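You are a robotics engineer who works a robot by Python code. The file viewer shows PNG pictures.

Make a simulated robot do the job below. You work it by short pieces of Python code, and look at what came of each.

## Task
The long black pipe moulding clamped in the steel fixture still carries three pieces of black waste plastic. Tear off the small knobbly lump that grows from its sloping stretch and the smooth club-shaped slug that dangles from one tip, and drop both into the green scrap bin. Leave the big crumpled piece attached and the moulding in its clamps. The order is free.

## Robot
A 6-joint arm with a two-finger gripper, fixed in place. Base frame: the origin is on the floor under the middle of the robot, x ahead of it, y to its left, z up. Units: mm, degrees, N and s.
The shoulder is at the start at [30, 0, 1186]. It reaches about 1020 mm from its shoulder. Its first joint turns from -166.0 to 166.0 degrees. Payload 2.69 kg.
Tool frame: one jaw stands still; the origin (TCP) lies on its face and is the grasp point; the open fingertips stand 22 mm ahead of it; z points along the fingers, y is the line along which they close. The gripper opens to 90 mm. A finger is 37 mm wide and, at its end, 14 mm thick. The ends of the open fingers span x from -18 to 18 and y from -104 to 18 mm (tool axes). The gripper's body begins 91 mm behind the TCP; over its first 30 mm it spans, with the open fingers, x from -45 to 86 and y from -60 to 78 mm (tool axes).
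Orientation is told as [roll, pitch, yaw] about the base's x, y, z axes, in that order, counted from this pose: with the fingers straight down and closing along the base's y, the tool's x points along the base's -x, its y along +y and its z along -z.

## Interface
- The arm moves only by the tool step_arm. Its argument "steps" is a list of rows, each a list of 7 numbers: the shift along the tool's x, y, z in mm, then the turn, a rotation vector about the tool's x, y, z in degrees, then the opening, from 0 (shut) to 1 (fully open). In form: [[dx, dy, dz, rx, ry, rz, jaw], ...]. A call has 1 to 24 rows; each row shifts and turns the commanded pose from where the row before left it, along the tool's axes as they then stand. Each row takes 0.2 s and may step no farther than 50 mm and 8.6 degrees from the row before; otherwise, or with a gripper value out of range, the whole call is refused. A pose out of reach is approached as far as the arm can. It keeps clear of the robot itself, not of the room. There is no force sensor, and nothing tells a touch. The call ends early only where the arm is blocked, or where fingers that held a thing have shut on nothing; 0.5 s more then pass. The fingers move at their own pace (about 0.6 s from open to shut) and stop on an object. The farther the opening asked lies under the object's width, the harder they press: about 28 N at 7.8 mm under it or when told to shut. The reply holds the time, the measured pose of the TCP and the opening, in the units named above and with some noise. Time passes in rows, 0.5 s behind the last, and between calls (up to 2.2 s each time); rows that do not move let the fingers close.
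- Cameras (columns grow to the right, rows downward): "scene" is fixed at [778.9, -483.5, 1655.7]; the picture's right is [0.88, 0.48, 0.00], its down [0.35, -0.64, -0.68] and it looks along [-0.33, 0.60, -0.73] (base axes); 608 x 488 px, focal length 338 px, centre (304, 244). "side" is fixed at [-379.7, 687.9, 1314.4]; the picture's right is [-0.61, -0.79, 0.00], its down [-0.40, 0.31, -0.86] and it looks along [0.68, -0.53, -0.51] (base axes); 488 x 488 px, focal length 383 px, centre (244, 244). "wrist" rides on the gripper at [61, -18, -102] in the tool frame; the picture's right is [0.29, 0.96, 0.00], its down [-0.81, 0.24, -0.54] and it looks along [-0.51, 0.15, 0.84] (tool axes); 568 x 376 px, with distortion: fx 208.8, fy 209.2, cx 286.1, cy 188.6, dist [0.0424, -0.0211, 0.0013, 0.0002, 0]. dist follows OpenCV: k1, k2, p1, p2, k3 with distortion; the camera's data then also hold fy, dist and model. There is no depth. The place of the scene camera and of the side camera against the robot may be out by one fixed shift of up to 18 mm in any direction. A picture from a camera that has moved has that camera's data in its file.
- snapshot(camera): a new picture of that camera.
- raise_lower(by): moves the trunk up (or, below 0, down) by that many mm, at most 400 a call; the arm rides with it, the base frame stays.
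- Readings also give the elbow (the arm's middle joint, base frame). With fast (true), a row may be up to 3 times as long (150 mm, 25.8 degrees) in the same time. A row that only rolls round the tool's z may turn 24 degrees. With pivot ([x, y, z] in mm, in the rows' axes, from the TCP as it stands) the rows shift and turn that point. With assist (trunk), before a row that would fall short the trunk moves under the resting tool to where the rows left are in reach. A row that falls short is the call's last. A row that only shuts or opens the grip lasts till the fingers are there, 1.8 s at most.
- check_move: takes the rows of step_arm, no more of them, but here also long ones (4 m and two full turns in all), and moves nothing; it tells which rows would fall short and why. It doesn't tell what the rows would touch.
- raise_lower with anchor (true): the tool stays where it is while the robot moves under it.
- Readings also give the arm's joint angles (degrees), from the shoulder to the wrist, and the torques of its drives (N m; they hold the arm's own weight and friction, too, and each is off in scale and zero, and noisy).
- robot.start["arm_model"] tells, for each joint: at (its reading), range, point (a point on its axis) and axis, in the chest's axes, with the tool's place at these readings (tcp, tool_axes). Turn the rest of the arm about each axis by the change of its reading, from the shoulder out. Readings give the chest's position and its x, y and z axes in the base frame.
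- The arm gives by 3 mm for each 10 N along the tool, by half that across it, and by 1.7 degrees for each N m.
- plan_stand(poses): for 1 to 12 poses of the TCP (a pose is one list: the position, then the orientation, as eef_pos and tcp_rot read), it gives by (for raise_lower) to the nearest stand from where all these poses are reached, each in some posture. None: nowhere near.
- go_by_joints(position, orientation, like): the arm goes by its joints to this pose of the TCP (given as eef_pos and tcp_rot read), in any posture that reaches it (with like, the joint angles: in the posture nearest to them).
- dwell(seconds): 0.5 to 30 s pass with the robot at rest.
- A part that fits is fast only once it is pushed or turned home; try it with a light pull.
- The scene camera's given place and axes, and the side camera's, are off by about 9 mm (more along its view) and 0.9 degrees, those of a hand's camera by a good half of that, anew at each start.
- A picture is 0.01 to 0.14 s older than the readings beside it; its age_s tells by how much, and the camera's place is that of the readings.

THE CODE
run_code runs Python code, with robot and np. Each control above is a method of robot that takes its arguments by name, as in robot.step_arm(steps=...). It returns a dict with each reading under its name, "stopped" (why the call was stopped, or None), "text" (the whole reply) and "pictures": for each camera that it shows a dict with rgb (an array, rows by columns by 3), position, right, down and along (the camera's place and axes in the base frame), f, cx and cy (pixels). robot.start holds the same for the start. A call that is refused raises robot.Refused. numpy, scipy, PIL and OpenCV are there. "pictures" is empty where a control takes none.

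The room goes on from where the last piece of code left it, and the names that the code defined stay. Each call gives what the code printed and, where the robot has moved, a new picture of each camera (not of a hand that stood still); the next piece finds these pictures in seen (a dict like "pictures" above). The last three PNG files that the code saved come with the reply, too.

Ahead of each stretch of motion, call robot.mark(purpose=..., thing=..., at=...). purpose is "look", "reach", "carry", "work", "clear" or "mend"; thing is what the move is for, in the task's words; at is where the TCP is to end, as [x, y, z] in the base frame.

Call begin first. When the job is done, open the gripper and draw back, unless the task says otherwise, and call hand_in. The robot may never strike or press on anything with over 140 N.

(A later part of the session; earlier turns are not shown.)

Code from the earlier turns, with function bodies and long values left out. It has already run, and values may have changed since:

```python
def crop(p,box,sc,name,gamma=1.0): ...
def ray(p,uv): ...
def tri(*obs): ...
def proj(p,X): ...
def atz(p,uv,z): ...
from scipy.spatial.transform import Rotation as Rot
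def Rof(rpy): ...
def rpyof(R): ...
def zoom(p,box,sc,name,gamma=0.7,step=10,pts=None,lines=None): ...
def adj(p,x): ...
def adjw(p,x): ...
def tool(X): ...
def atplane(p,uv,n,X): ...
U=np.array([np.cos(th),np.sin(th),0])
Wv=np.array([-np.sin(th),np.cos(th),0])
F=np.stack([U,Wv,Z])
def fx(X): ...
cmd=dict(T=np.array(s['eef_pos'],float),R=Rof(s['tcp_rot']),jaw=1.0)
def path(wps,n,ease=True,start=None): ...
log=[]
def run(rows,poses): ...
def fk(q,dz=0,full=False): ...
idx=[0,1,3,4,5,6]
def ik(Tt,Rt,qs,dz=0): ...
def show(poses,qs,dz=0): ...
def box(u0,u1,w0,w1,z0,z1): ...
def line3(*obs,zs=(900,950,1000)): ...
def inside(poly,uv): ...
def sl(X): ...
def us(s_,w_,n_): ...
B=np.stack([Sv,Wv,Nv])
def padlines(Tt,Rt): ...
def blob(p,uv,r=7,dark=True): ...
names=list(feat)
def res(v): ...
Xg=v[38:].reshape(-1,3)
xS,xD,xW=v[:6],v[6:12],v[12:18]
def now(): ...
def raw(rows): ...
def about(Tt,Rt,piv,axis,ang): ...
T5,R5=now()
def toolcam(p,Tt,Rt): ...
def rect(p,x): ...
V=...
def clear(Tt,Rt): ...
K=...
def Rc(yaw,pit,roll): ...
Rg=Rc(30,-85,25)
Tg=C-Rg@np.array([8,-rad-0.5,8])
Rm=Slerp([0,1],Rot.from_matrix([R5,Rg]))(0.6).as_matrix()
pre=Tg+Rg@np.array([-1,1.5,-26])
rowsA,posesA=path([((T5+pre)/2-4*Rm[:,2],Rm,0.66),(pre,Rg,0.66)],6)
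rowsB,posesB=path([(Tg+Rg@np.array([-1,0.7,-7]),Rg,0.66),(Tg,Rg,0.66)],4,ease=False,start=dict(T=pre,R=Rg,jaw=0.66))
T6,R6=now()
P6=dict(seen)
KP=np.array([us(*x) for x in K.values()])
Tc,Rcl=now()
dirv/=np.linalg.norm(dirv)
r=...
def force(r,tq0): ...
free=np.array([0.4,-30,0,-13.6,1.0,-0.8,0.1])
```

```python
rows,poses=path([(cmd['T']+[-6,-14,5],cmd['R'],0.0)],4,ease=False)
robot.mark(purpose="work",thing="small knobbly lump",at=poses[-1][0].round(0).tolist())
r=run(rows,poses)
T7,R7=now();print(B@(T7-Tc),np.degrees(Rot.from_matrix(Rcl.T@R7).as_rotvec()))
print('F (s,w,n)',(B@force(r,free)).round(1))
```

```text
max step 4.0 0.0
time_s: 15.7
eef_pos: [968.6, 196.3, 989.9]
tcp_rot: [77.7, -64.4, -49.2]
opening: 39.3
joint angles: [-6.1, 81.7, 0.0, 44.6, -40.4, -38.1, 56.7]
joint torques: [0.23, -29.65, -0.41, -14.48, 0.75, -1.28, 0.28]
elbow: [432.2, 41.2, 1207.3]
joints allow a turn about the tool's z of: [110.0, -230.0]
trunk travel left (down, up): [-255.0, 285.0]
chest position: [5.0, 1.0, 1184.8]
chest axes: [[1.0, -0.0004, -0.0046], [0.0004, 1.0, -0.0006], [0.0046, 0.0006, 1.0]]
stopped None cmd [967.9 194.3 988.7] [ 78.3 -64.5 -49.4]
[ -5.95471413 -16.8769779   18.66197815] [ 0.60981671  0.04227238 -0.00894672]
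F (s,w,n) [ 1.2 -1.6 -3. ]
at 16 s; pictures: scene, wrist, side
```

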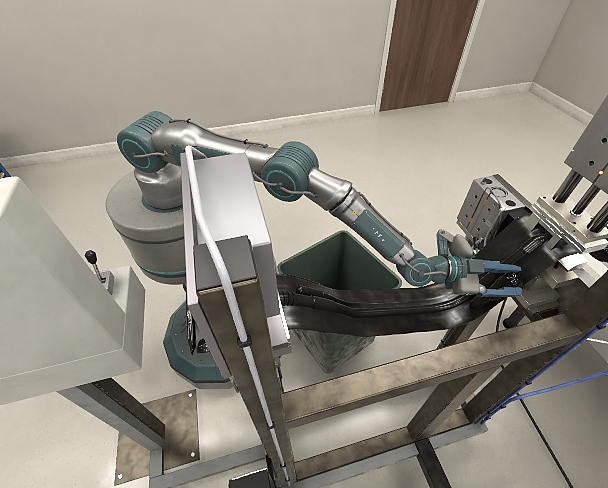

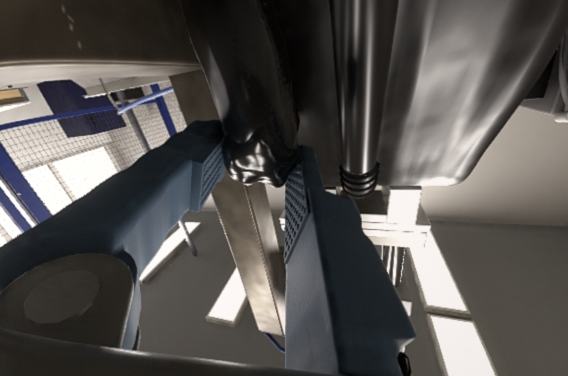

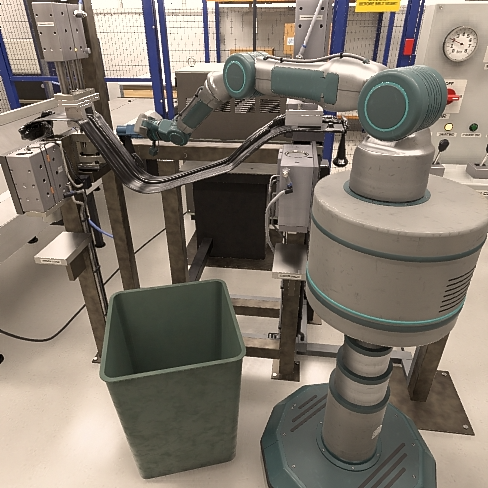

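```python
P7=dict(seen)
zoom(P7['scene'],(450,240,550,320),10,'a.png',0.5)
zoom(P7['side'],(90,105,170,185),11,'b.png',0.6)
cmd.update(T=T7.copy())
Sx,Dx=V['S'],V['D']
bc=[Xg[names.index('b1')],Xg[names.index('b2')],tri((Sx,(277,267)),(Dx,(245,355)))[0],tri((Dx,(223,280)),(V['W0'],(200,95)))[0]]
print(np.round(bc),np.mean(bc,0),[fx(b) for b in bc],fx(np.mean(bc,0)))
print('plateR',[fx(atz(Dx,q,652)) for q in[(272,272),(306,274),(275,244)]],'plateL',fx(Xg[5]),fx(Xg[6]))
print('hoseR',[fx(atplane(Dx,q,Wv,Wv*-200)) for q in[(266,215),(285,172),(288,190)]])
Rb=Rc(35,-62,0)
wps=[((925,175,1015),Rc(30,-82,22),0),((800,200,1020),Rc(30,-74,14),0),((640,300,925),Rc(33,-66,5),0),((510,345,720),Rb,0)]
rows,poses=path(wps,20)
show(poses,log[-1]['joint angles']);
```

```text
[[384. 569. 520.]
 [720. 416. 518.]
 [225. 227. 520.]
 [555.  74. 521.]] [471.22544809 321.60715239 520.05975339] [array([672., 142., 520.]), array([ 807., -201.,  518.]), array([320.,   7., 520.]), array([ 451., -333.,  521.])] [562. -96. 520.]
plateR [array([ 267., -217.,  652.]), array([ 163., -220.,  652.]), array([ 271., -391.,  652.])] plateL [ 939. -195.  651.] [1050. -195.  653.]
hoseR [array([ 289., -200.,  852.]), array([ 242., -200.,  980.]), array([ 232., -200.,  930.])]
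max step 39.4 3.4
[962. 192. 994.] [ 77. -65. -48.] [ -6.  81.  47. -40. -39.  56.] 0.0 tcp [ 825. -530.  994.] wr [ 596. -473. 1017.] el [ 342. -275. 1213.]
[ 947.  184. 1004.] [ 74. -66. -45.] [ -5.  76.  54. -39. -41.  52.] 0.0 tcp [ 809. -526. 1004.] wr [ 580. -468. 1031.] el [ 337. -276. 1245.]
[ 923.  174. 1016.] [ 69. -67. -41.] [ -5.  70.  64. -38. -43.  48.] 0.0 tcp [ 785. -516. 1016.] wr [ 557. -459. 1050.] el [ 329. -274. 1285.]
[ 889.  172. 1024.] [ 61. -68. -33.] [ -5.  64.  75. -36. -44.  43.] 0.0 tcp [ 759. -493. 1024.] wr [ 532. -437. 1068.] el [ 319. -265. 1327.]
[ 853.  179. 1026.] [ 52. -69. -24.] [ -6.  59.  84. -34. -45.  37.] 0.0 tcp [ 738. -463. 1026.] wr [ 513. -406. 1080.] el [ 313. -251. 1359.]
[ 816.  193. 1023.] [ 44. -69. -16.] [ -8.  56.  92. -30. -46.  31.] 0.0 tcp [ 721. -428. 1023.] wr [ 498. -372. 1085.] el [ 311. -235. 1382.]
[ 781.  210. 1015.] [ 36. -69.  -8.] [-10.  53.  98. -27. -47.  26.] 0.0 tcp [ 707. -392. 1015.] wr [ 486. -338. 1085.] el [ 311. -220. 1397.]
[ 749.  228. 1004.] [ 30. -68.  -1.] [-12.  52. 103. -24. -48.  21.] 0.0 tcp [ 697. -356. 1004.] wr [ 477. -305. 1080.] el [ 315. -205. 1405.]
[719. 247. 990.] [ 24. -68.   6.] [-15.  52. 107. -20. -50.  17.] 0.0 tcp [ 689. -322.  990.] wr [ 471. -273. 1072.] el [ 321. -191. 1407.]
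[692. 266. 972.] [ 19. -67.  12.] [-18.  52. 110. -17. -51.  13.] 0.0 tcp [ 682. -289.  972.] wr [ 466. -243. 1060.] el [ 330. -177. 1405.]
[666. 283. 951.] [ 15. -66.  17.] [-20.  53. 112. -14. -53.  10.] 0.0 tcp [ 676. -259.  951.] wr [ 461. -215. 1044.] el [ 342. -164. 1397.]
[642. 299. 927.] [ 11. -66.  21.] [-23.  55. 114. -11. -56.   7.] 0.0 tcp [ 669. -231.  927.] wr [ 456. -190. 1024.] el [ 355. -152. 1385.]
[620. 311. 901.] [  9. -65.  24.] [-26.  58. 115.  -8. -58.   5.] 0.0 tcp [ 662. -207.  901.] wr [ 450. -167. 1001.] el [ 368. -140. 1367.]
[598. 321. 872.] [  6. -64.  27.] [-28.  61. 115.  -6. -61.   3.] 0.0 tcp [ 653. -185.  872.] wr [ 442. -146.  974.] el [ 382. -129. 1346.]
[578. 329. 840.] [  4. -64.  29.] [-30.  65. 115.  -4. -64.   2.] 0.0 tcp [ 644. -165.  840.] wr [ 434. -128.  946.] el [ 395. -119. 1320.]
[558. 335. 808.] [  3. -63.  31.] [-32.  69. 114.  -2. -66.   1.] 0.0 tcp [ 634. -147.  808.] wr [ 425. -111.  916.] el [ 407. -108. 1292.]
[539. 339. 774.] [  1. -62.  33.] [-34.  74. 112.  -1. -69.   0.] 0.0 tcp [ 623. -131.  774.] wr [415. -96. 884.] el [ 416.  -97. 1260.]
[524. 342. 746.] [  1. -62.  34.] [-35.  78. 110.   0. -71.   0.] 0.0 tcp [ 615. -118.  746.] wr [407. -84. 857.] el [ 422.  -87. 1234.]
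[514. 344. 728.] [  0. -62.  35.] [-36.  80. 109.   1. -72.   0.] 0.0 tcp [ 609. -110.  728.] wr [402. -77. 840.] el [ 424.  -81. 1216.]
[510. 345. 720.] [ -0. -62.  35.] [-36.  82. 109.   1. -72.   0.] 0.0 tcp [ 607. -106.  720.] wr [399. -73. 832.] el [ 425.  -78. 1207.]
at 16 s; pictures: a.png, b.png
```

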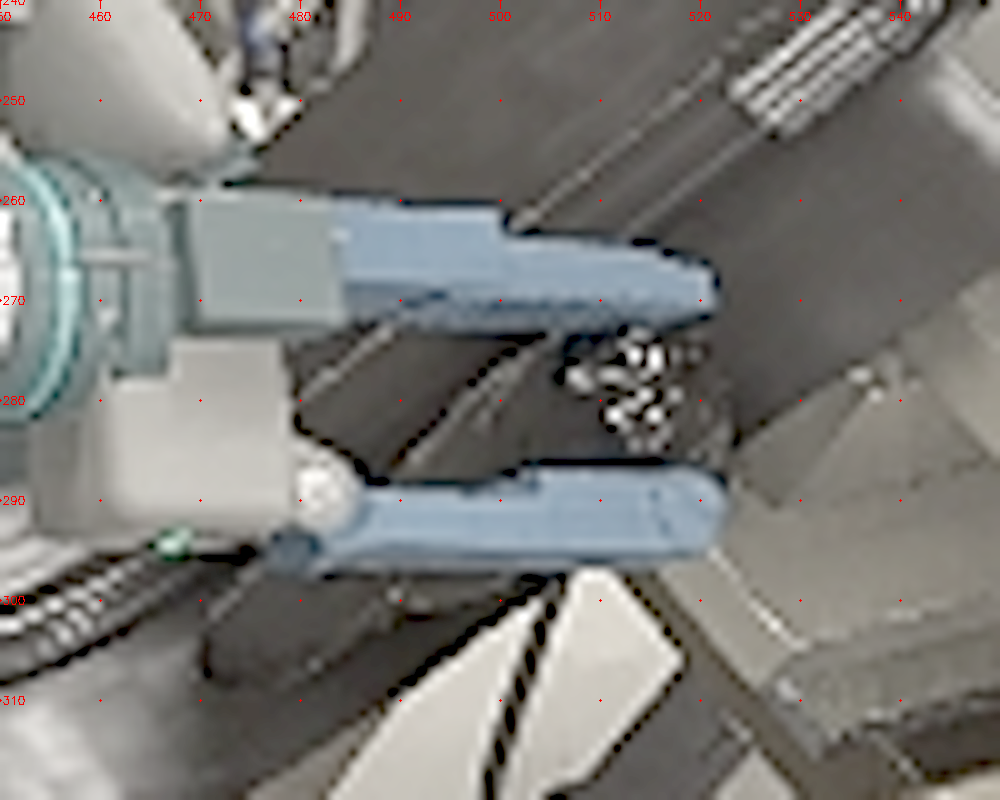

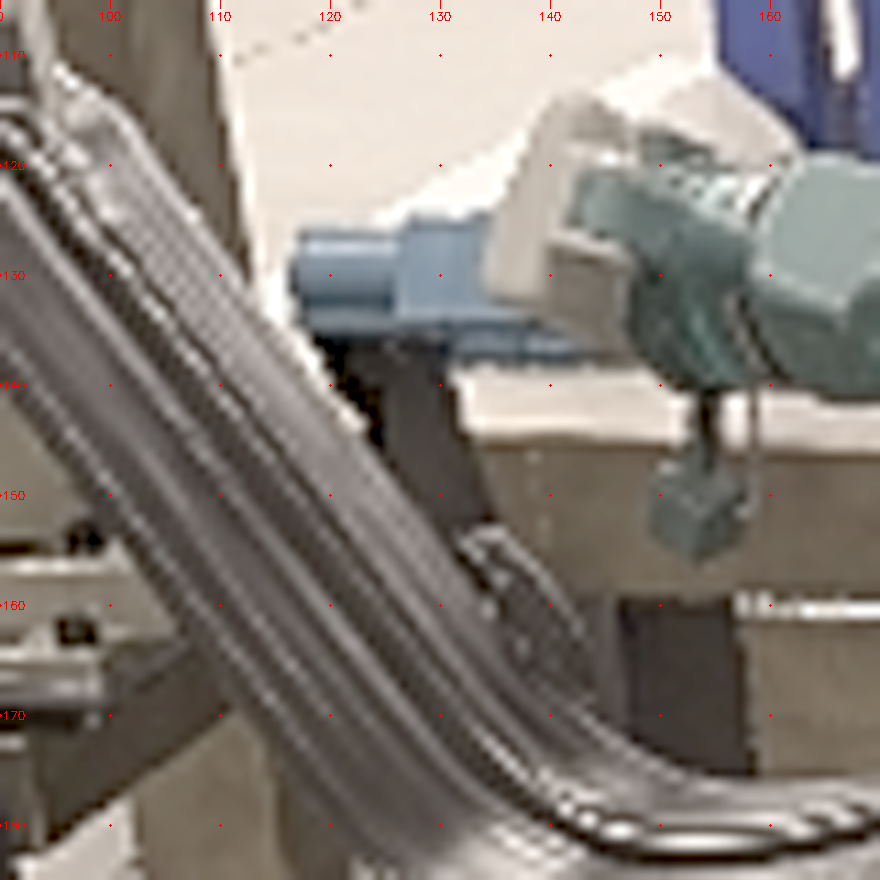

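```python
tail=Rcl.T@(us(-128,-522,5)-Tc);mid=Rcl.T@(us(-35,-527,15)-Tc)
Rb=Rc(36,-62,0);Tb=np.array([478,325,0])-Rb@mid;Tb[2]=665
wps=[((930,178,1015),Rc(30,-82,22),0),((800,205,1025),Rc(30,-74,14),0),((630,310,915),Rc(33,-66,5),0),(Tb,Rb,0)]
rows,poses=path(wps,22)
print(Tb,[fx(a+b@tail).tolist() for a,b in poses])
robot.mark(purpose="carry",thing="small knobbly lump",at=Tb.round(0).tolist())
r=run(rows,poses)
```

```text
max step 39.7 3.3
[475.60948634 368.84394157 665.        ] [[769.0, -538.0, 857.0], [752.0, -536.0, 868.0], [726.0, -530.0, 883.0], [695.0, -512.0, 897.0], [667.0, -486.0, 905.0], [644.0, -454.0, 907.0], [626.0, -422.0, 904.0], [611.0, -391.0, 897.0], [600.0, -361.0, 885.0], [590.0, -332.0, 870.0], [582.0, -305.0, 852.0], [574.0, -279.0, 831.0], [567.0, -256.0, 807.0], [558.0, -235.0, 780.0], [550.0, -215.0, 752.0], [540.0, -198.0, 723.0], [531.0, -181.0, 692.0], [521.0, -166.0, 660.0], [511.0, -151.0, 627.0], [504.0, -140.0, 602.0], [499.0, -133.0, 586.0], [497.0, -130.0, 578.0]]
time_s: 21.2
eef_pos: [474.5, 367.5, 665.3]
tcp_rot: [0.1, -61.7, 35.6]
opening: 39.3
joint angles: [-41.6, 89.0, 0.0, 103.3, 5.3, -74.2, 1.4]
joint torques: [0.44, -21.5, -0.3, -1.64, -0.06, -1.24, 0.1]
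elbow: [334.8, 269.5, 1153.9]
joints allow a turn about the tool's z of: [170.0, -170.0]
trunk travel left (down, up): [-255.0, 285.0]
chest position: [3.9, 2.5, 1185.5]
chest axes: [[1.0, 0.0, -0.0028], [0.0, 1.0, -0.002], [0.0028, 0.002, 1.0]]
stopped None cmd [475.6 368.8 665. ] [ -0. -62.  36.]
at 21 s; pictures: scene, wrist, side
```

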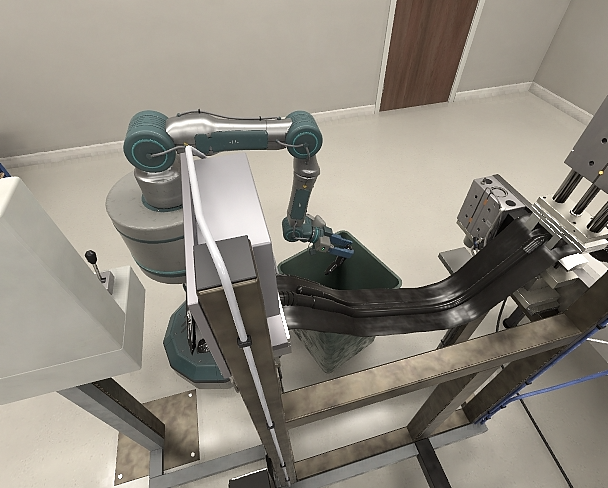

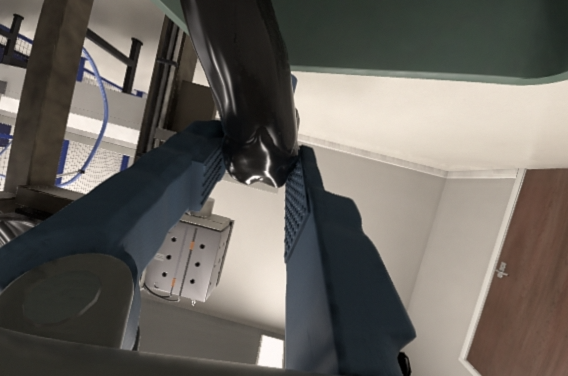

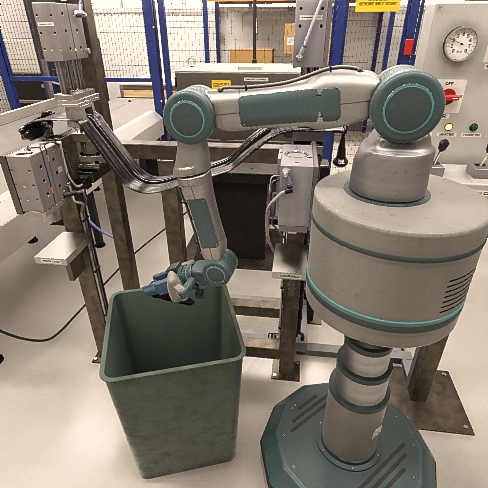

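```python
P8=dict(seen)
zoom(P8['side'],(250,0,488,260),4,'a.png',step=20)
zoom(P8['scene'],(0,100,300,410),3,'b.png',0.9,step=20)
zoom(P8['side'],(130,60,300,330),4,'c.png',0.8,step=20)
```

```text
at 21 s; pictures: a.png, b.png, c.png
```

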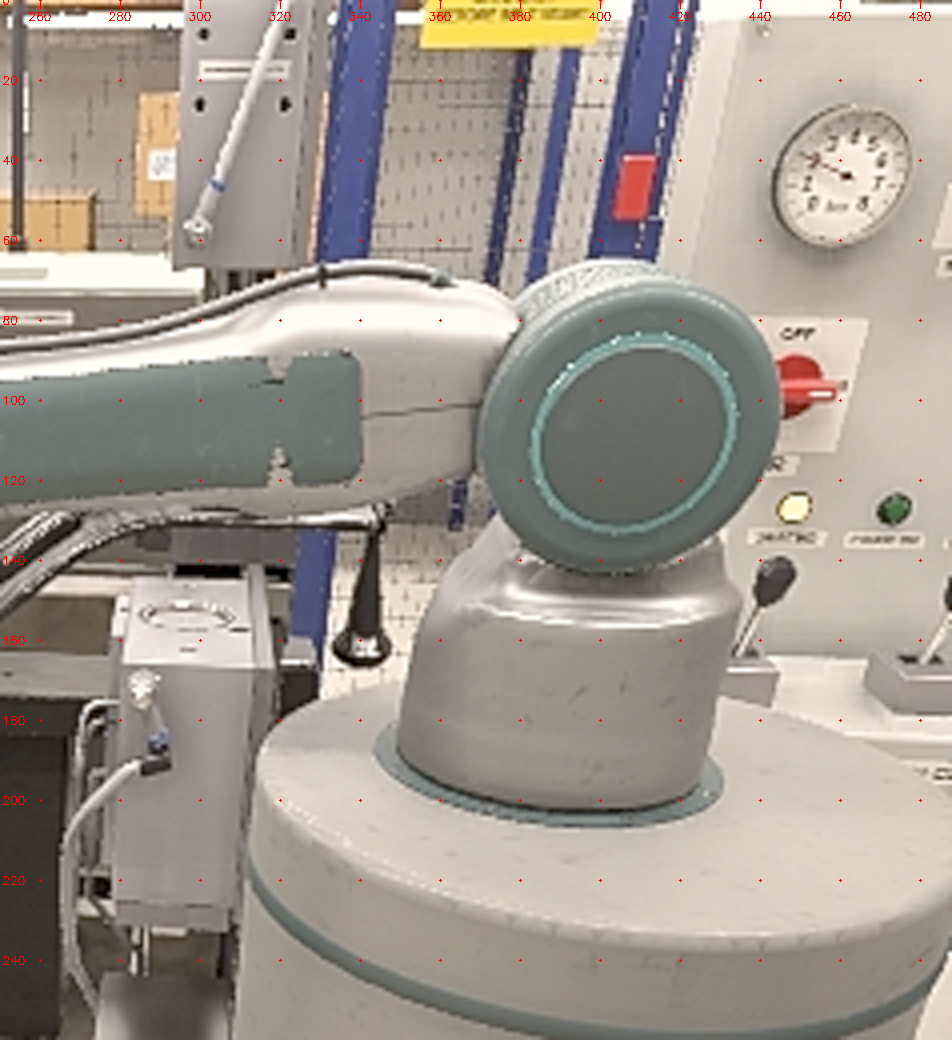

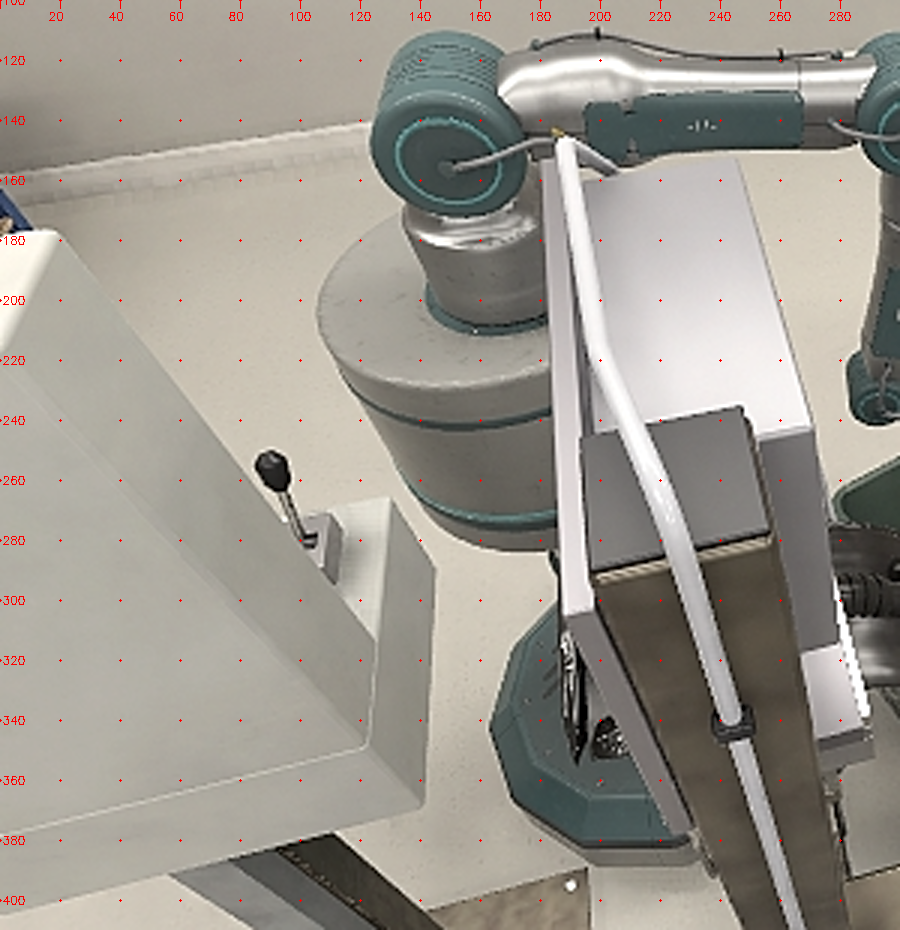

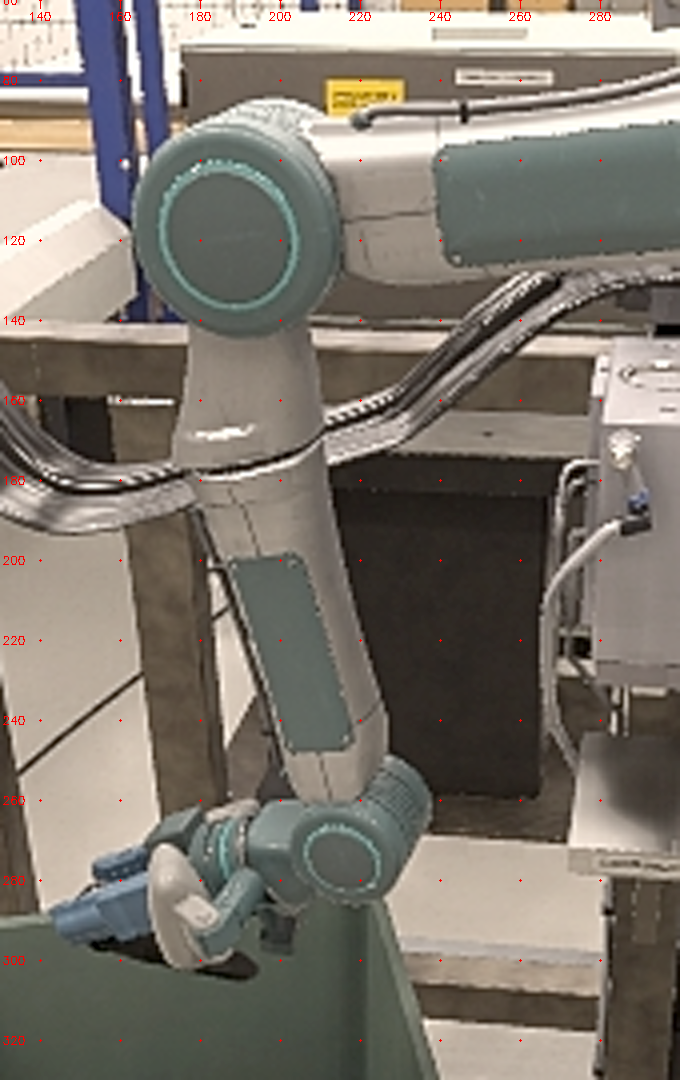

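```python
pe=line3((Sx,(18,177),(125,313)),(Dx,(434,12),(420,70)),zs=(960,1200,1350))
print('knob',fx(Xg[0]))
for z in(950,960,970): print(z,[fx(atz(Sx,q,z)) for q in[(130,266),(125,313),(122,349)]],[fx(atz(Dx,q,z)) for q in[(460,164),(475,187)]])
print('panel top',fx(atplane(Sx,(18,177),U,pe[2])))
for n,a,b in[('bulb',(203,346),(340.5,162)),('tip near',(184,284),(345,131)),('tip far',(192,354),(343,117))]:
    X,e=tri((Sx,a),(Dx,b));print(n,X,fx(X),e)
for w_ in(-440,-470,-497,-520): print(w_,[fx(atplane(Dx,q,Wv,Wv*w_)) for q in[(343.5,133),(341.5,152),(340.5,162),(333,162),(348,162)]])
print('blockR',[fx(atz(Dx,q,994)) for q in[(280,165),(318,167),(283,144),(315,141)]],[fx(atplane(Dx,q,Wv,Wv*-190)) for q in[(280,165),(318,167)]])
print('upper cyl',[fx(atplane(Dx,q,Wv,Wv*-430)) for q in[(293,67),(327,69),(299,58),(322,0),(285,110),(323,125)]],[fx(atplane(Sx,q,Wv,Wv*-430)) for q in[(246,153),(181,155),(206,158),(188,147)]])
print('torso',[np.hypot(*atz(Dx,q,1012)[:2]).round() for q in[(314,200),(420,236),(350,172)]],[np.hypot(*atz(Sx,q,1012)[:2]).round() for q in[(106,203),(150,229),(130,172)]])
```

```text
[array([ -85., -409.,  960.]), array([ -92., -401., 1200.]), array([ -96., -396., 1350.])] [ 0. -0.]
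knob [-153. -268. 1046.]
950 [array([-103., -230.,  950.]), array([-102., -380.,  950.]), array([-100., -476.,  950.])] [array([-267., -427.,  950.]), array([-243., -236.,  950.])]
960 [array([ -98., -239.,  960.]), array([ -98., -388.,  960.]), array([ -95., -482.,  960.])] [array([-254., -394.,  960.]), array([-231., -209.,  960.])]
970 [array([ -94., -249.,  970.]), array([ -93., -395.,  970.]), array([ -91., -488.,  970.])] [array([-241., -362.,  970.]), array([-218., -182.,  970.])]
panel top [ -96. -396. 1360.]
bulb [ 397.8 -309.2  918.7] [  71. -499.  919.] [1.7, 1.7]
tip near [ 334.8 -243.8 1043.2] [  71. -408. 1043.] [9.8, 9.8]
tip far [ 456.  -365.6 1045.8] [  74. -580. 1046.] [0.6, 0.6]
-440 [array([  81., -440., 1027.]), array([  80., -440.,  969.]), array([  79., -440.,  937.]), array([ 102., -440.,  936.]), array([  56., -440.,  938.])]
-470 [array([  78., -470., 1020.]), array([  77., -470.,  960.]), array([  76., -470.,  927.]), array([ 100., -470.,  926.]), array([  53., -470.,  928.])]
-497 [array([  75., -497., 1013.]), array([  74., -497.,  952.]), array([  73., -497.,  919.]), array([  97., -497.,  918.]), array([  49., -497.,  920.])]
-520 [array([  73., -520., 1008.]), array([  72., -520.,  946.]), array([  71., -520.,  912.]), array([  95., -520.,  911.]), array([  46., -520.,  913.])]
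blockR [array([ 257., -212.,  994.]), array([ 159., -209.,  994.]), array([ 261., -414.,  994.]), array([ 163., -462.,  994.])] [array([ 256., -190., 1001.]), array([ 160., -190., 1000.])]
upper cyl [array([ 244., -430., 1208.]), array([ 149., -430., 1204.]), array([ 228., -430., 1232.]), array([ 178., -430., 1368.]), array([ 260., -430., 1092.]), array([ 145., -430., 1051.])] [array([ 242., -430., 1363.]), array([ 145., -430., 1376.]), array([ 180., -430., 1365.]), array([ 159., -430., 1388.])]
torso [np.float64(180.0), np.float64(176.0), np.float64(155.0)] [np.float64(165.0), np.float64(169.0), np.float64(167.0)]
at 21 s; pictures: none, as the robot has not moved
```

```python
chest=dict(p=np.array([2.5,0,1186.]),A=np.array([[1,0,-0.002],[0,1,0],[0.002,0,1]]).T)
OB={'block':(159,260,-420,-190,790,1001),'fit':(225,298,-230,-160,700,995),'plate':(160,272,-400,-190,630,655),'clamp':(145,262,-590,-410,1000,1125),'cyl':(145,245,-610,-425,1125,1380),'hose':(150,235,-430,-390,1220,1395),
'tip':(66,150,-582,-403,1030,1062),'ledge':(-500,-92,-490,-228,840,968),'panel':(-500,-88,-490,-392,960,1365),'knob':(-170,-135,-300,-250,960,1068),
'm1':(260,340,-570,-405,970,1065),'m2':(340,440,-570,-405,885,1010),'m3':(440,800,-570,-405,795,920),'blockL':(950,1060,-400,-180,780,1010)}
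def bx(x0,x1,y0,y1,z0,z1,st=12):
    l=lambda a,b:np.linspace(a,b,max(2,int((b-a)/st)+1));return np.array(np.meshgrid(l(x0,x1),l(y0,y1),l(z0,z1))).reshape(3,-1).T
def grip_pts(jaw):
    o=90*jaw;mv=np.array([[x,(-50)*(1-t)+(-o-8)*t+d,-80*(1-t)+20*t] for t in np.linspace(0,1,9) for x in(-18,0,18) for d in(-10,10)])
    return {'fix':np.r_[bx(-18,18,0,14,-30,22),bx(-18,18,0,24,-91,-30)],'mov':mv,'body':np.r_[bx(-45,35,-64,45,-130,-91),bx(-45,0,-5,35,-91,-62)],'lever':np.r_[bx(-40,35,40,82,-145,-91),bx(-20,25,40,102,-190,-145)],'cam':bx(50,92,-45,5,-135,-91),'link':bx(-35,35,-38,38,-215,-130)}
def clearance(q,dz,jaw,extra=None):
    a,b,pts=fk(q,dz,True);parts={k:(p@b.T+a,0) for k,p in grip_pts(jaw).items()}
    if extra is not None: parts['held']=(extra@b.T+a,0)
    t=np.linspace(0,1,12)[:,None]
    e=np.cross(pts[3]-pts[1],pts[5]-pts[1]);e/=np.linalg.norm(e)
    def cyl(c,ax_,r_,h):
        p1=np.cross(ax_,[0.01,0,1]);p1/=np.linalg.norm(p1);p2=np.cross(ax_,p1)
        return np.array([c+k*h*ax_+r_*(np.cos(x)*p1+np.sin(x)*p2) for k in(-1,-.5,0,.5,1) for x in np.linspace(0,6.28,24)])
    parts['upper']=(pts[1]*(1-t)+pts[3]*t,58);parts['fore']=(np.r_[pts[3]*(1-t)+pts[4]*t,pts[4]*(1-t)+pts[5]*t],45)
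    parts['elbow']=(cyl(pts[3],e,60,62),0);parts['wrist']=(cyl(pts[5],e,40,55),0)
    o=[]
    for k,(p,r_) in parts.items():
        pf=p@F.T
        for n,B_ in OB.items():
            lo,hi=np.array(B_[::2]),np.array(B_[1::2]);o.append((round(float(np.linalg.norm(np.maximum(np.maximum(lo-pf,pf-hi),0),axis=1).min()-r_)),k,n))
        if k not in('upper','elbow'):
            o.append((round(float(np.hypot(np.maximum(np.hypot(p[:,0],p[:,1])-172,0),np.maximum(np.maximum(p[:,2]-1016-dz,770+dz-p[:,2]),0)).min()-r_)),k,'torso'))
    return sorted(o)[:3]
def check(rows,poses,qs,dz,extra=None):
    q=np.array(qs,float)
    for rw,(Tn,Rn) in zip(rows,poses):
        q,e=ik(Tn,Rn,q,dz);print(fx(Tn),q[idx].round(0),round(e),clearance(q,dz,rw[6],extra))
    return q
def wp(az,r_,z,down,yaw=None,jaw=0.75):
    Rt=Rc(az if yaw is None else yaw,down-90,0);a=np.radians(az)
    return (np.array([30+r_*np.cos(a),r_*np.sin(a),z])+238*Rt[:,2],Rt,jaw)
DZ=200
T8,R8=now();st=dict(T=T8+[0,0,DZ],R=R8,jaw=0.75)
wpsS=[wp(27,320,1200,55),wp(3,292,1298,75),wp(-25,288,1300,80),wp(-42,278,1250,77),wp(-45.5,245,1095,52,-41)]
rows,poses=path(wpsS,24,start=st)
q5=check(rows,poses,log[-1]['joint angles'],DZ)
print('grasp options')
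for down,yaw in[(15,-35),(18,-33),(18,-30),(22,-30)]:
    Rt=Rc(yaw,down-90,0);Tt=F.T@np.array([73,-498,950.])+Rt@[0,12,0]
    q,e=ik(Tt,Rt,q5,DZ);print(down,yaw,q[idx].round(),fx(Tt-238*Rt[:,2]),clearance(q,DZ,0.7))
```

```text
max step 42.7 7.2
[591. -69. 872.] [-41.  88. 105.   5. -73.   1.] 0 [(83, 'wrist', 'fit'), (105, 'fore', 'fit'), (119, 'link', 'fit')]
[580. -77. 886.] [-40.  85. 109.   4. -71.   1.] 0 [(75, 'wrist', 'fit'), (97, 'fore', 'fit'), (109, 'link', 'fit')]
[563. -88. 906.] [-38.  80. 114.   3. -68.   1.] 0 [(70, 'wrist', 'fit'), (93, 'fore', 'fit'), (95, 'link', 'fit')]
[ 539. -104.  933.] [-36.  74. 121.   2. -63.   1.] 0 [(80, 'wrist', 'fit'), (85, 'cam', 'fit'), (91, 'link', 'fit')]
[ 512. -121.  961.] [-33.  68. 127.   2. -58.   1.] 0 [(57, 'cam', 'fit'), (94, 'body', 'fit'), (98, 'link', 'fit')]
[ 484. -139.  986.] [-30.  62. 132.   1. -52.   0.] 0 [(45, 'cam', 'fit'), (84, 'cam', 'block'), (94, 'body', 'fit')]
[ 454. -157. 1008.] [-27.  56. 136.   0. -46.  -0.] 0 [(42, 'cam', 'fit'), (72, 'cam', 'block'), (91, 'body', 'fit')]
[ 422. -175. 1026.] [-23.  52. 139.  -0. -40.  -0.] 0 [(65, 'cam', 'fit'), (68, 'cam', 'block'), (84, 'mov', 'fit')]
[ 389. -194. 1041.] [-19.  47. 141.  -0. -33.  -0.] 0 [(62, 'mov', 'fit'), (84, 'cam', 'block'), (85, 'fix', 'fit')]
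[ 354. -214. 1053.] [-14.  44. 143.   0. -27.   0.] 0 [(50, 'mov', 'block'), (50, 'mov', 'fit'), (57, 'fix', 'fit')]
[ 320. -234. 1062.] [ -9.  41. 145.   1. -23.  -0.] 0 [(36, 'mov', 'block'), (43, 'fix', 'fit'), (62, 'fix', 'block')]
[ 286. -254. 1069.] [ -3.  39. 146.   0. -20.  -0.] 0 [(44, 'mov', 'block'), (45, 'fix', 'block'), (48, 'fix', 'fit')]
[ 252. -275. 1073.] [  4.  38. 147.  -1. -19.   0.] 0 [(47, 'fix', 'block'), (48, 'mov', 'block'), (59, 'fix', 'fit')]
[ 218. -295. 1075.] [ 10.  38. 147.  -1. -17.   1.] 0 [(42, 'mov', 'tip'), (45, 'body', 'hose'), (47, 'mov', 'clamp')]
[ 183. -313. 1073.] [ 17.  38. 147.  -1. -16.   2.] 0 [(31, 'mov', 'tip'), (35, 'body', 'hose'), (46, 'mov', 'clamp')]
[ 146. -326. 1067.] [ 24.  39. 147.   0. -16.   0.] 0 [(25, 'mov', 'tip'), (42, 'fix', 'block'), (43, 'body', 'hose')]
[ 106. -336. 1055.] [ 31.  41. 147.   1. -18.  -1.] 0 [(35, 'mov', 'tip'), (46, 'fix', 'tip'), (48, 'body', 'clamp')]
[  69. -343. 1038.] [ 37.  45. 146.   0. -22.   0.] 0 [(39, 'fix', 'tip'), (53, 'body', 'tip'), (54, 'body', 'clamp')]
[  42. -353. 1015.] [ 42.  50. 145.   0. -29.  -0.] 0 [(32, 'body', 'tip'), (36, 'fix', 'tip'), (47, 'mov', 'panel')]
[  30. -368.  985.] [ 45.  57. 143.  -0. -38.  -1.] 0 [(14, 'body', 'tip'), (33, 'fix', 'tip'), (33, 'mov', 'panel')]
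[  29. -384.  955.] [ 45.  64. 141.  -1. -50.  -1.] 0 [(6, 'body', 'tip'), (22, 'lever', 'tip'), (34, 'fix', 'tip')]
[  32. -398.  931.] [ 45.  71. 138.  -2. -59.  -1.] 0 [(13, 'body', 'tip'), (20, 'lever', 'tip'), (39, 'mov', 'ledge')]
[  35. -407.  915.] [ 45.  75. 135.  -2. -66.  -2.] 0 [(21, 'body', 'tip'), (26, 'lever', 'tip'), (35, 'lever', 'block')]
[  36. -412.  907.] [ 45.  78. 134.  -3. -69.  -2.] 0 [(26, 'body', 'tip'), (31, 'lever', 'block'), (31, 'lever', 'tip')]
grasp options
15 -35 [  41.   89.  122.   -6. -106.   -3.] [  41. -270. 1012.] [(1, 'lever', 'block'), (6, 'lever', 'clamp'), (10, 'body', 'tip')]
18 -33 [  43.   87.  123.  -10. -102.   -5.] [  34. -275. 1024.] [(5, 'body', 'tip'), (5, 'lever', 'clamp'), (6, 'lever', 'block')]
18 -30 [  46.   87.  123.  -15. -101.   -8.] [  22. -277. 1024.] [(4, 'body', 'tip'), (9, 'lever', 'clamp'), (10, 'lever', 'tip')]
22 -30 [ 45.  85. 124. -14. -96.  -7.] [  24. -283. 1039.] [(0, 'body', 'tip'), (4, 'lever', 'tip'), (5, 'lever', 'clamp')]
at 21 s; pictures: none, as the robot has not moved
```

```python
def grip_pts(jaw):
    o=90*jaw;mv=np.array([[x,(-50)*(1-t)+(-o-8)*t+d,-80*(1-t)+20*t] for t in np.linspace(0,1,9) for x in(-18,0,18) for d in(-10,10)])
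    lev=np.array([[x,y,z] for x in(-35,0,32) for y,z in[(40,-91),(55,-95),(68,-105),(78,-118),(82,-132),(75,-145)]]+[[x,y,z] for x in(-20,20) for y,z in[(88,-142),(100,-158),(104,-168),(98,-180),(60,-182)]])
    return {'fix':np.r_[bx(-18,20,0,12,-30,22),bx(-18,20,0,24,-91,-30)],'mov':mv,'body':np.r_[bx(-28,30,-64,45,-135,-91),bx(-45,0,-10,40,-130,-88)],'lever':lev,'cam':bx(50,92,-45,5,-135,-91),'link':bx(-35,35,-38,38,-215,-130)}
DZ=230
st=dict(T=T8+[0,0,DZ],R=R8,jaw=0.65)
J=0.62
wpsS=[wp(29,325,1215,55,jaw=J),wp(5,288,1305,76,jaw=J),wp(-25,285,1302,83,jaw=J),wp(-43,272,1255,81,jaw=J),wp(-47,252,1160,71,-44,J),wp(-47,234,1070,48,-38,J)]
rows,poses=path(wpsS,24,start=st)
q5=check(rows,poses,log[-1]['joint angles'],DZ)
print('grasp options')
for down,yaw in[(15,-30),(15,-28),(15,-26),(18,-28)]:
    Rt=Rc(yaw,down-90,0);Tt=F.T@np.array([73,-498,950.])+Rt@[0,12,-3]
    q,e=ik(Tt,Rt,q5,DZ);print(down,yaw,q[idx].round(),fx(Tt-238*Rt[:,2]),clearance(q,DZ,0.6))
gp=np.vstack([p for k,p in grip_pts(0.44).items() if k in('lever',)]+[bx(-45,0,-10,40,-130,-88,60),bx(-28,30,-64,45,-135,-91,200)])
zoom(adj(P7['scene'],xS),(400,210,530,320),7,'a.png',0.7,pts=gp@R7.T+T7)
zoom(adj(P8['side'],xD),(130,240,250,320),8,'b.png',0.7,pts=gp@R8.T+T8)
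```

```text
max step 47.9 8.1
[591. -69. 902.] [-41.  88. 105.   5. -72.   1.] 0 [(85, 'wrist', 'fit'), (107, 'fore', 'fit'), (119, 'link', 'fit')]
[579. -76. 916.] [-40.  84. 109.   4. -70.   1.] 0 [(82, 'wrist', 'fit'), (105, 'fore', 'fit'), (109, 'link', 'fit')]
[560. -87. 937.] [-38.  79. 115.   3. -67.   1.] 0 [(88, 'wrist', 'fit'), (104, 'link', 'fit'), (109, 'cam', 'fit')]
[ 534. -102.  964.] [-36.  73. 121.   2. -61.   1.] 0 [(82, 'cam', 'fit'), (110, 'wrist', 'fit'), (113, 'link', 'fit')]
[ 505. -119.  992.] [-33.  66. 127.   1. -55.   0.] 0 [(65, 'cam', 'fit'), (106, 'cam', 'block'), (115, 'body', 'fit')]
[ 474. -137. 1016.] [-30.  60. 132.   0. -49.   0.] 0 [(59, 'cam', 'fit'), (95, 'cam', 'block'), (114, 'body', 'fit')]
[ 440. -155. 1035.] [-26.  55. 136.  -0. -43.  -0.] 0 [(72, 'cam', 'fit'), (85, 'cam', 'block'), (108, 'mov', 'fit')]
[ 404. -175. 1051.] [-22.  51. 140.  -0. -36.  -0.] 0 [(78, 'mov', 'fit'), (94, 'cam', 'block'), (98, 'cam', 'fit')]
[ 367. -195. 1062.] [-17.  48. 142.   0. -30.   0.] 0 [(55, 'mov', 'fit'), (71, 'fix', 'fit'), (74, 'mov', 'block')]
[ 329. -216. 1069.] [-12.  45. 144.   0. -26.   0.] 0 [(48, 'mov', 'block'), (52, 'fix', 'fit'), (56, 'mov', 'fit')]
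[ 292. -237. 1074.] [ -6.  44. 145.   0. -23.  -0.] 0 [(49, 'mov', 'block'), (51, 'fix', 'block'), (53, 'fix', 'fit')]
[ 257. -258. 1076.] [  1.  43. 146.  -0. -22.   0.] 0 [(49, 'fix', 'block'), (51, 'mov', 'block'), (56, 'fix', 'fit')]
[ 221. -279. 1075.] [  8.  43. 146.  -1. -20.   1.] 0 [(49, 'fix', 'block'), (51, 'mov', 'block'), (63, 'fix', 'fit')]
[ 185. -297. 1073.] [ 15.  44. 146.  -1. -18.   1.] 0 [(47, 'fix', 'block'), (51, 'mov', 'tip'), (55, 'mov', 'block')]
[ 146. -311. 1068.] [ 23.  44. 146.  -0. -17.   1.] 0 [(43, 'fix', 'block'), (45, 'mov', 'tip'), (46, 'fore', 'hose')]
[ 104. -320. 1060.] [ 30.  46. 146.   1. -18.  -0.] 0 [(44, 'fore', 'hose'), (50, 'mov', 'tip'), (55, 'fix', 'block')]
[  64. -325. 1045.] [ 38.  49. 145.   0. -21.   1.] 0 [(51, 'cam', 'torso'), (58, 'fix', 'tip'), (61, 'fore', 'hose')]
[  35. -330. 1015.] [ 43.  55. 144.   0. -29.  -0.] 0 [(47, 'cam', 'torso'), (58, 'mov', 'ledge'), (60, 'fix', 'tip')]
[  22. -339.  970.] [ 46.  64. 141.  -0. -39.  -2.] 0 [(39, 'mov', 'ledge'), (44, 'body', 'tip'), (45, 'cam', 'torso')]
[  20. -354.  929.] [ 47.  73. 137.  -1. -50.  -2.] 0 [(38, 'mov', 'ledge'), (39, 'body', 'tip'), (48, 'mov', 'panel')]
[  26. -375.  907.] [ 47.  79. 133.  -3. -59.  -2.] 0 [(40, 'body', 'tip'), (44, 'mov', 'ledge'), (48, 'fore', 'torso')]
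[  32. -393.  899.] [ 47.  82. 130.  -4. -67.  -3.] 0 [(40, 'body', 'tip'), (42, 'elbow', 'panel'), (42, 'lever', 'block')]
[  37. -406.  895.] [ 47.  85. 128.  -5. -73.  -4.] 0 [(36, 'lever', 'block'), (40, 'fore', 'torso'), (41, 'body', 'tip')]
[  40. -413.  893.] [ 47.  86. 127.  -6. -75.  -5.] 0 [(34, 'lever', 'block'), (38, 'fore', 'torso'), (40, 'elbow', 'panel')]
grasp options
15 -30 [  46.   93.  117.  -16. -104.   -8.] [  20. -271. 1012.] [(9, 'body', 'tip'), (21, 'lever', 'block'), (22, 'lever', 'tip')]
15 -28 [  48.   93.  117.  -20. -103.  -10.] [  12. -273. 1012.] [(9, 'body', 'tip'), (22, 'lever', 'tip'), (28, 'lever', 'block')]
15 -26 [  50.   93.  117.  -23. -102.  -12.] [   5. -275. 1012.] [(9, 'body', 'tip'), (17, 'elbow', 'panel'), (22, 'lever', 'tip')]
18 -28 [  48.   91.  119.  -19. -100.  -10.] [  14. -276. 1024.] [(5, 'body', 'tip'), (17, 'lever', 'tip'), (24, 'link', 'tip')]
at 21 s; pictures: a.png, b.png
```

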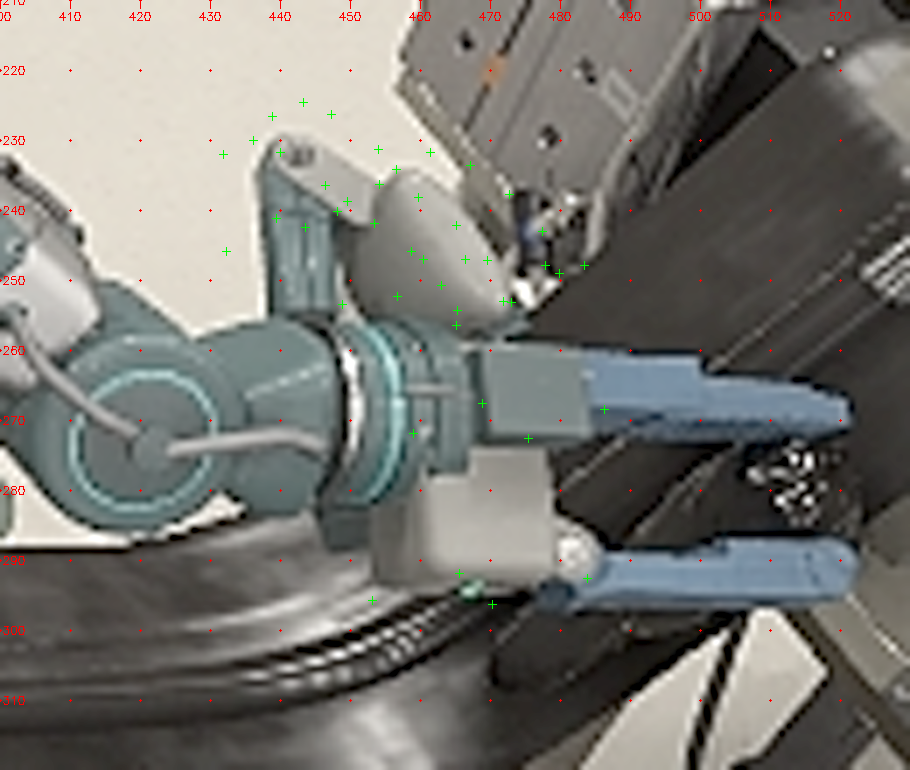

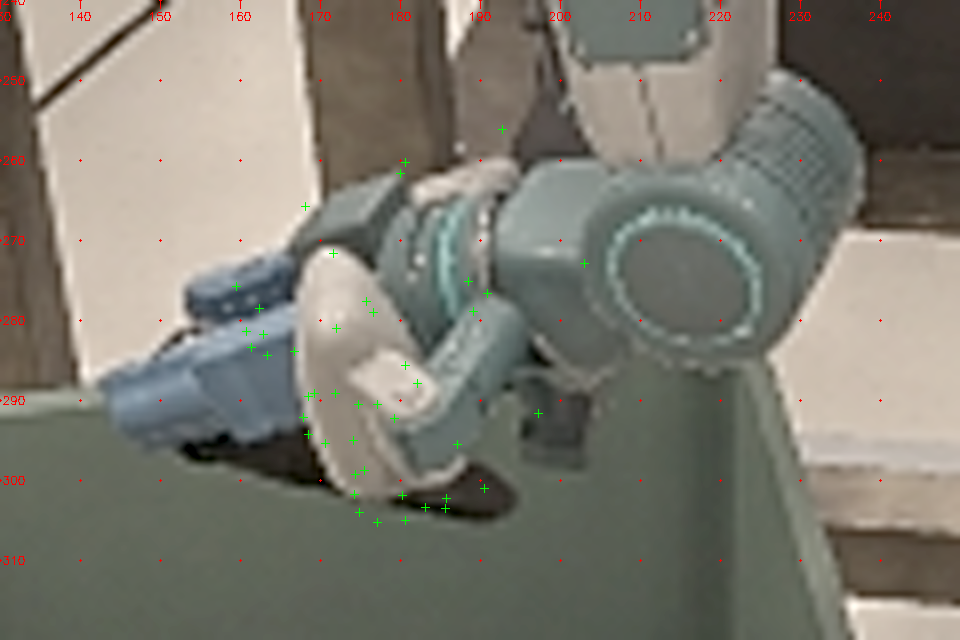

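```python
robot.mark(purpose="clear",thing="small knobbly lump",at=(T8+[0,0,DZ]).round(0).tolist())
r=run(*raw([[0,0,0,0,0,0,0.72]]))
r=robot.raise_lower(by=DZ);log.append(r);print(r['text'])
cmd['T']=cmd['T']+[0,0,DZ]
```

```text
time_s: 22.0
eef_pos: [474.3, 367.6, 665.8]
tcp_rot: [0.1, -61.6, 35.6]
opening: 65.2
joint angles: [-41.7, 88.8, 0.0, 103.4, 5.3, -74.1, 1.4]
joint torques: [-0.02, -21.4, -0.88, -1.79, 0.11, -1.25, 0.16]
elbow: [332.8, 270.0, 1154.1]
joints allow a turn about the tool's z of: [170.0, -170.0]
trunk travel left (down, up): [-255.0, 285.0]
chest position: [3.8, 2.5, 1185.5]
chest axes: [[1.0, 0.0, -0.0027], [0.0, 1.0, -0.002], [0.0027, 0.002, 1.0]]
stopped None cmd [475.6 368.8 665. ] [ -0. -62.  36.]
time_s: 25.6
eef_pos: [475.7, 367.5, 895.8]
tcp_rot: [0.1, -61.6, 35.6]
opening: 65.2
joint angles: [-41.6, 88.6, 0.0, 103.7, 5.2, -74.2, 1.4]
joint torques: [0.23, -21.97, -0.71, -1.41, 0.19, -1.34, 0.23]
elbow: [333.5, 269.8, 1382.7]
trunk travel left (down, up): [-485.0, 55.0]
chest position: [3.9, 3.5, 1413.5]
chest axes: [[1.0, 0.0, -0.0028], [0.0, 1.0, -0.002], [0.0028, 0.002, 1.0]]
at 26 s; pictures: scene, wrist, side
```

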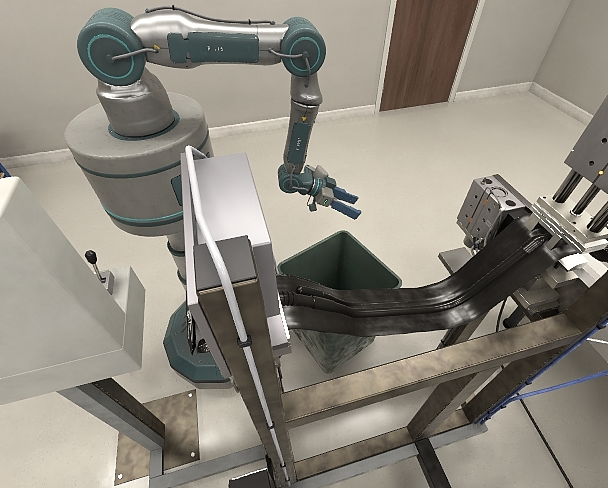

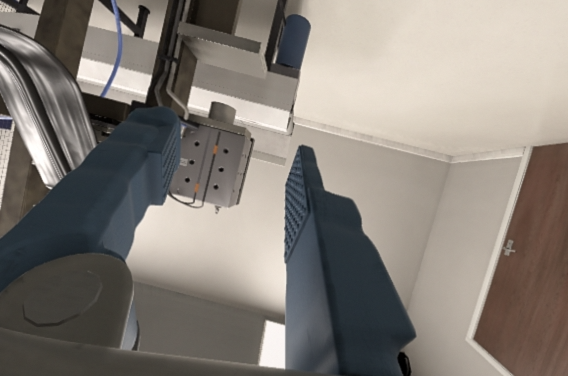

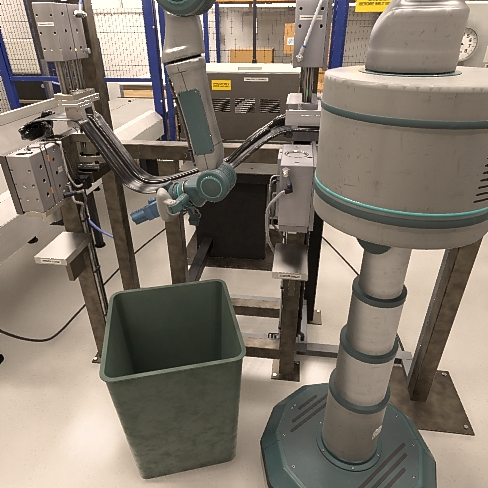

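```python
T9,R9=now();cmd.update(T=T9.copy());DZ=228
J=0.66
wpsS=[wp(29,325,1215,55,jaw=J),wp(5,289,1303,76,jaw=J),wp(-25,286,1300,82,jaw=J),wp(-43,273,1255,80,jaw=J)]
rows,poses=path(wpsS,20)
c=robot.check_move(steps=rows)['text'];print(c)
if c.startswith('every'):
    robot.mark(purpose="reach",thing="club-shaped slug",at=[402,-296,950])
    r=run(rows,poses)
```

```text
max step 41.6 7.2
every row is in reach
time_s: 30.7
eef_pos: [259.0, -215.9, 1020.6]
tcp_rot: [0.1, -9.7, -43.0]
opening: 59.4
joint angles: [43.4, 53.2, 0.0, 144.8, -0.2, -27.9, -0.1]
joint torques: [0.62, -16.22, -0.74, 1.67, -0.17, -0.16, 0.13]
elbow: [280.9, -238.2, 1625.0]
joints allow a turn about the tool's z of: [170.0, -170.0]
trunk travel left (down, up): [-485.0, 55.0]
chest position: [3.2, -1.8, 1412.7]
chest axes: [[1.0, 0.0, -0.0022], [0.0, 1.0, 0.0016], [0.0022, -0.0016, 1.0]]
stopped None cmd [ 259.9 -214.4 1020.6] [ -0. -10. -43.]
at 31 s; pictures: scene, wrist, side
```

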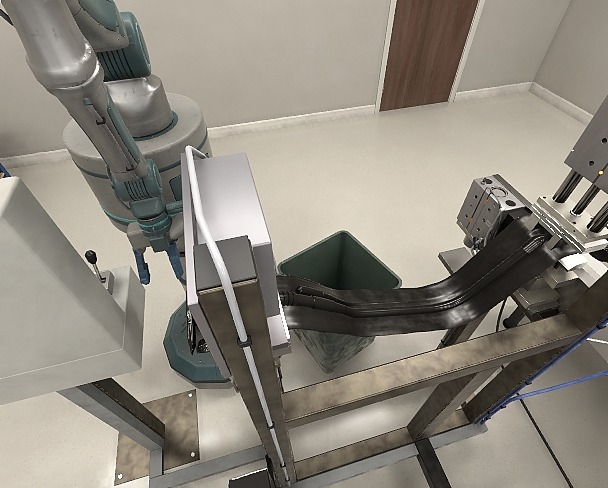

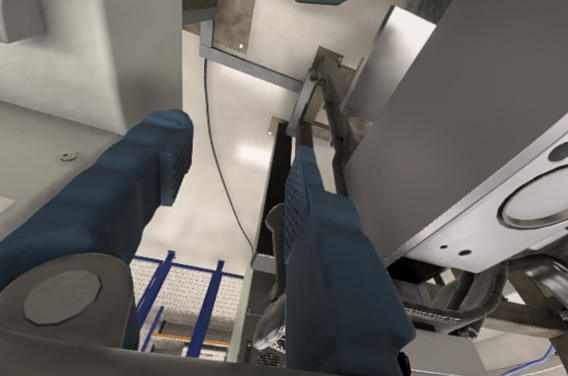

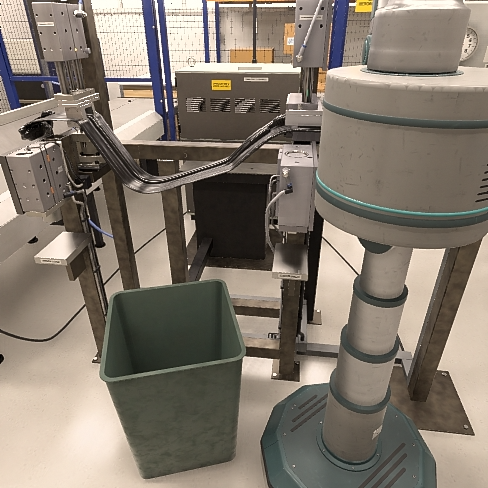

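```python
P10=dict(seen);W10=adjw(P10['wrist'],xW);T10,R10=now()
def dense(Ls,p):
    out=[]
    for L in Ls:
        L=np.array(L)
        for a,b in zip(L[:-1],L[1:]):
            X=a+(b-a)*np.linspace(0,1,25)[:,None];d=X-p['position'];k=(d@p['along'])/np.linalg.norm(d,axis=1)>0.52
            if k.sum()>1: out.append(X[k])
    return out
Ls=sum([box(*OB[k]) for k in('block','tip','ledge','panel','clamp')],[])
slug=np.array([[72,-498,919],[74,-498,950],[75,-498,1030]])@F
zoom(W10,(0,0,568,376),2,'a.png',0.6,step=50,pts=slug,lines=dense(Ls,W10))
zoom(W10,(220,180,340,376),5,'b.png',0.6,pts=slug)
zoom(adj(P10['scene'],xS),(100,150,240,380),4,'c.png',0.7,step=20,pts=slug,lines=padlines(T10,R10))
print(fx(W10['position']))
```

```text
[  11. -256. 1109.]
at 31 s; pictures: a.png, b.png, c.png
```

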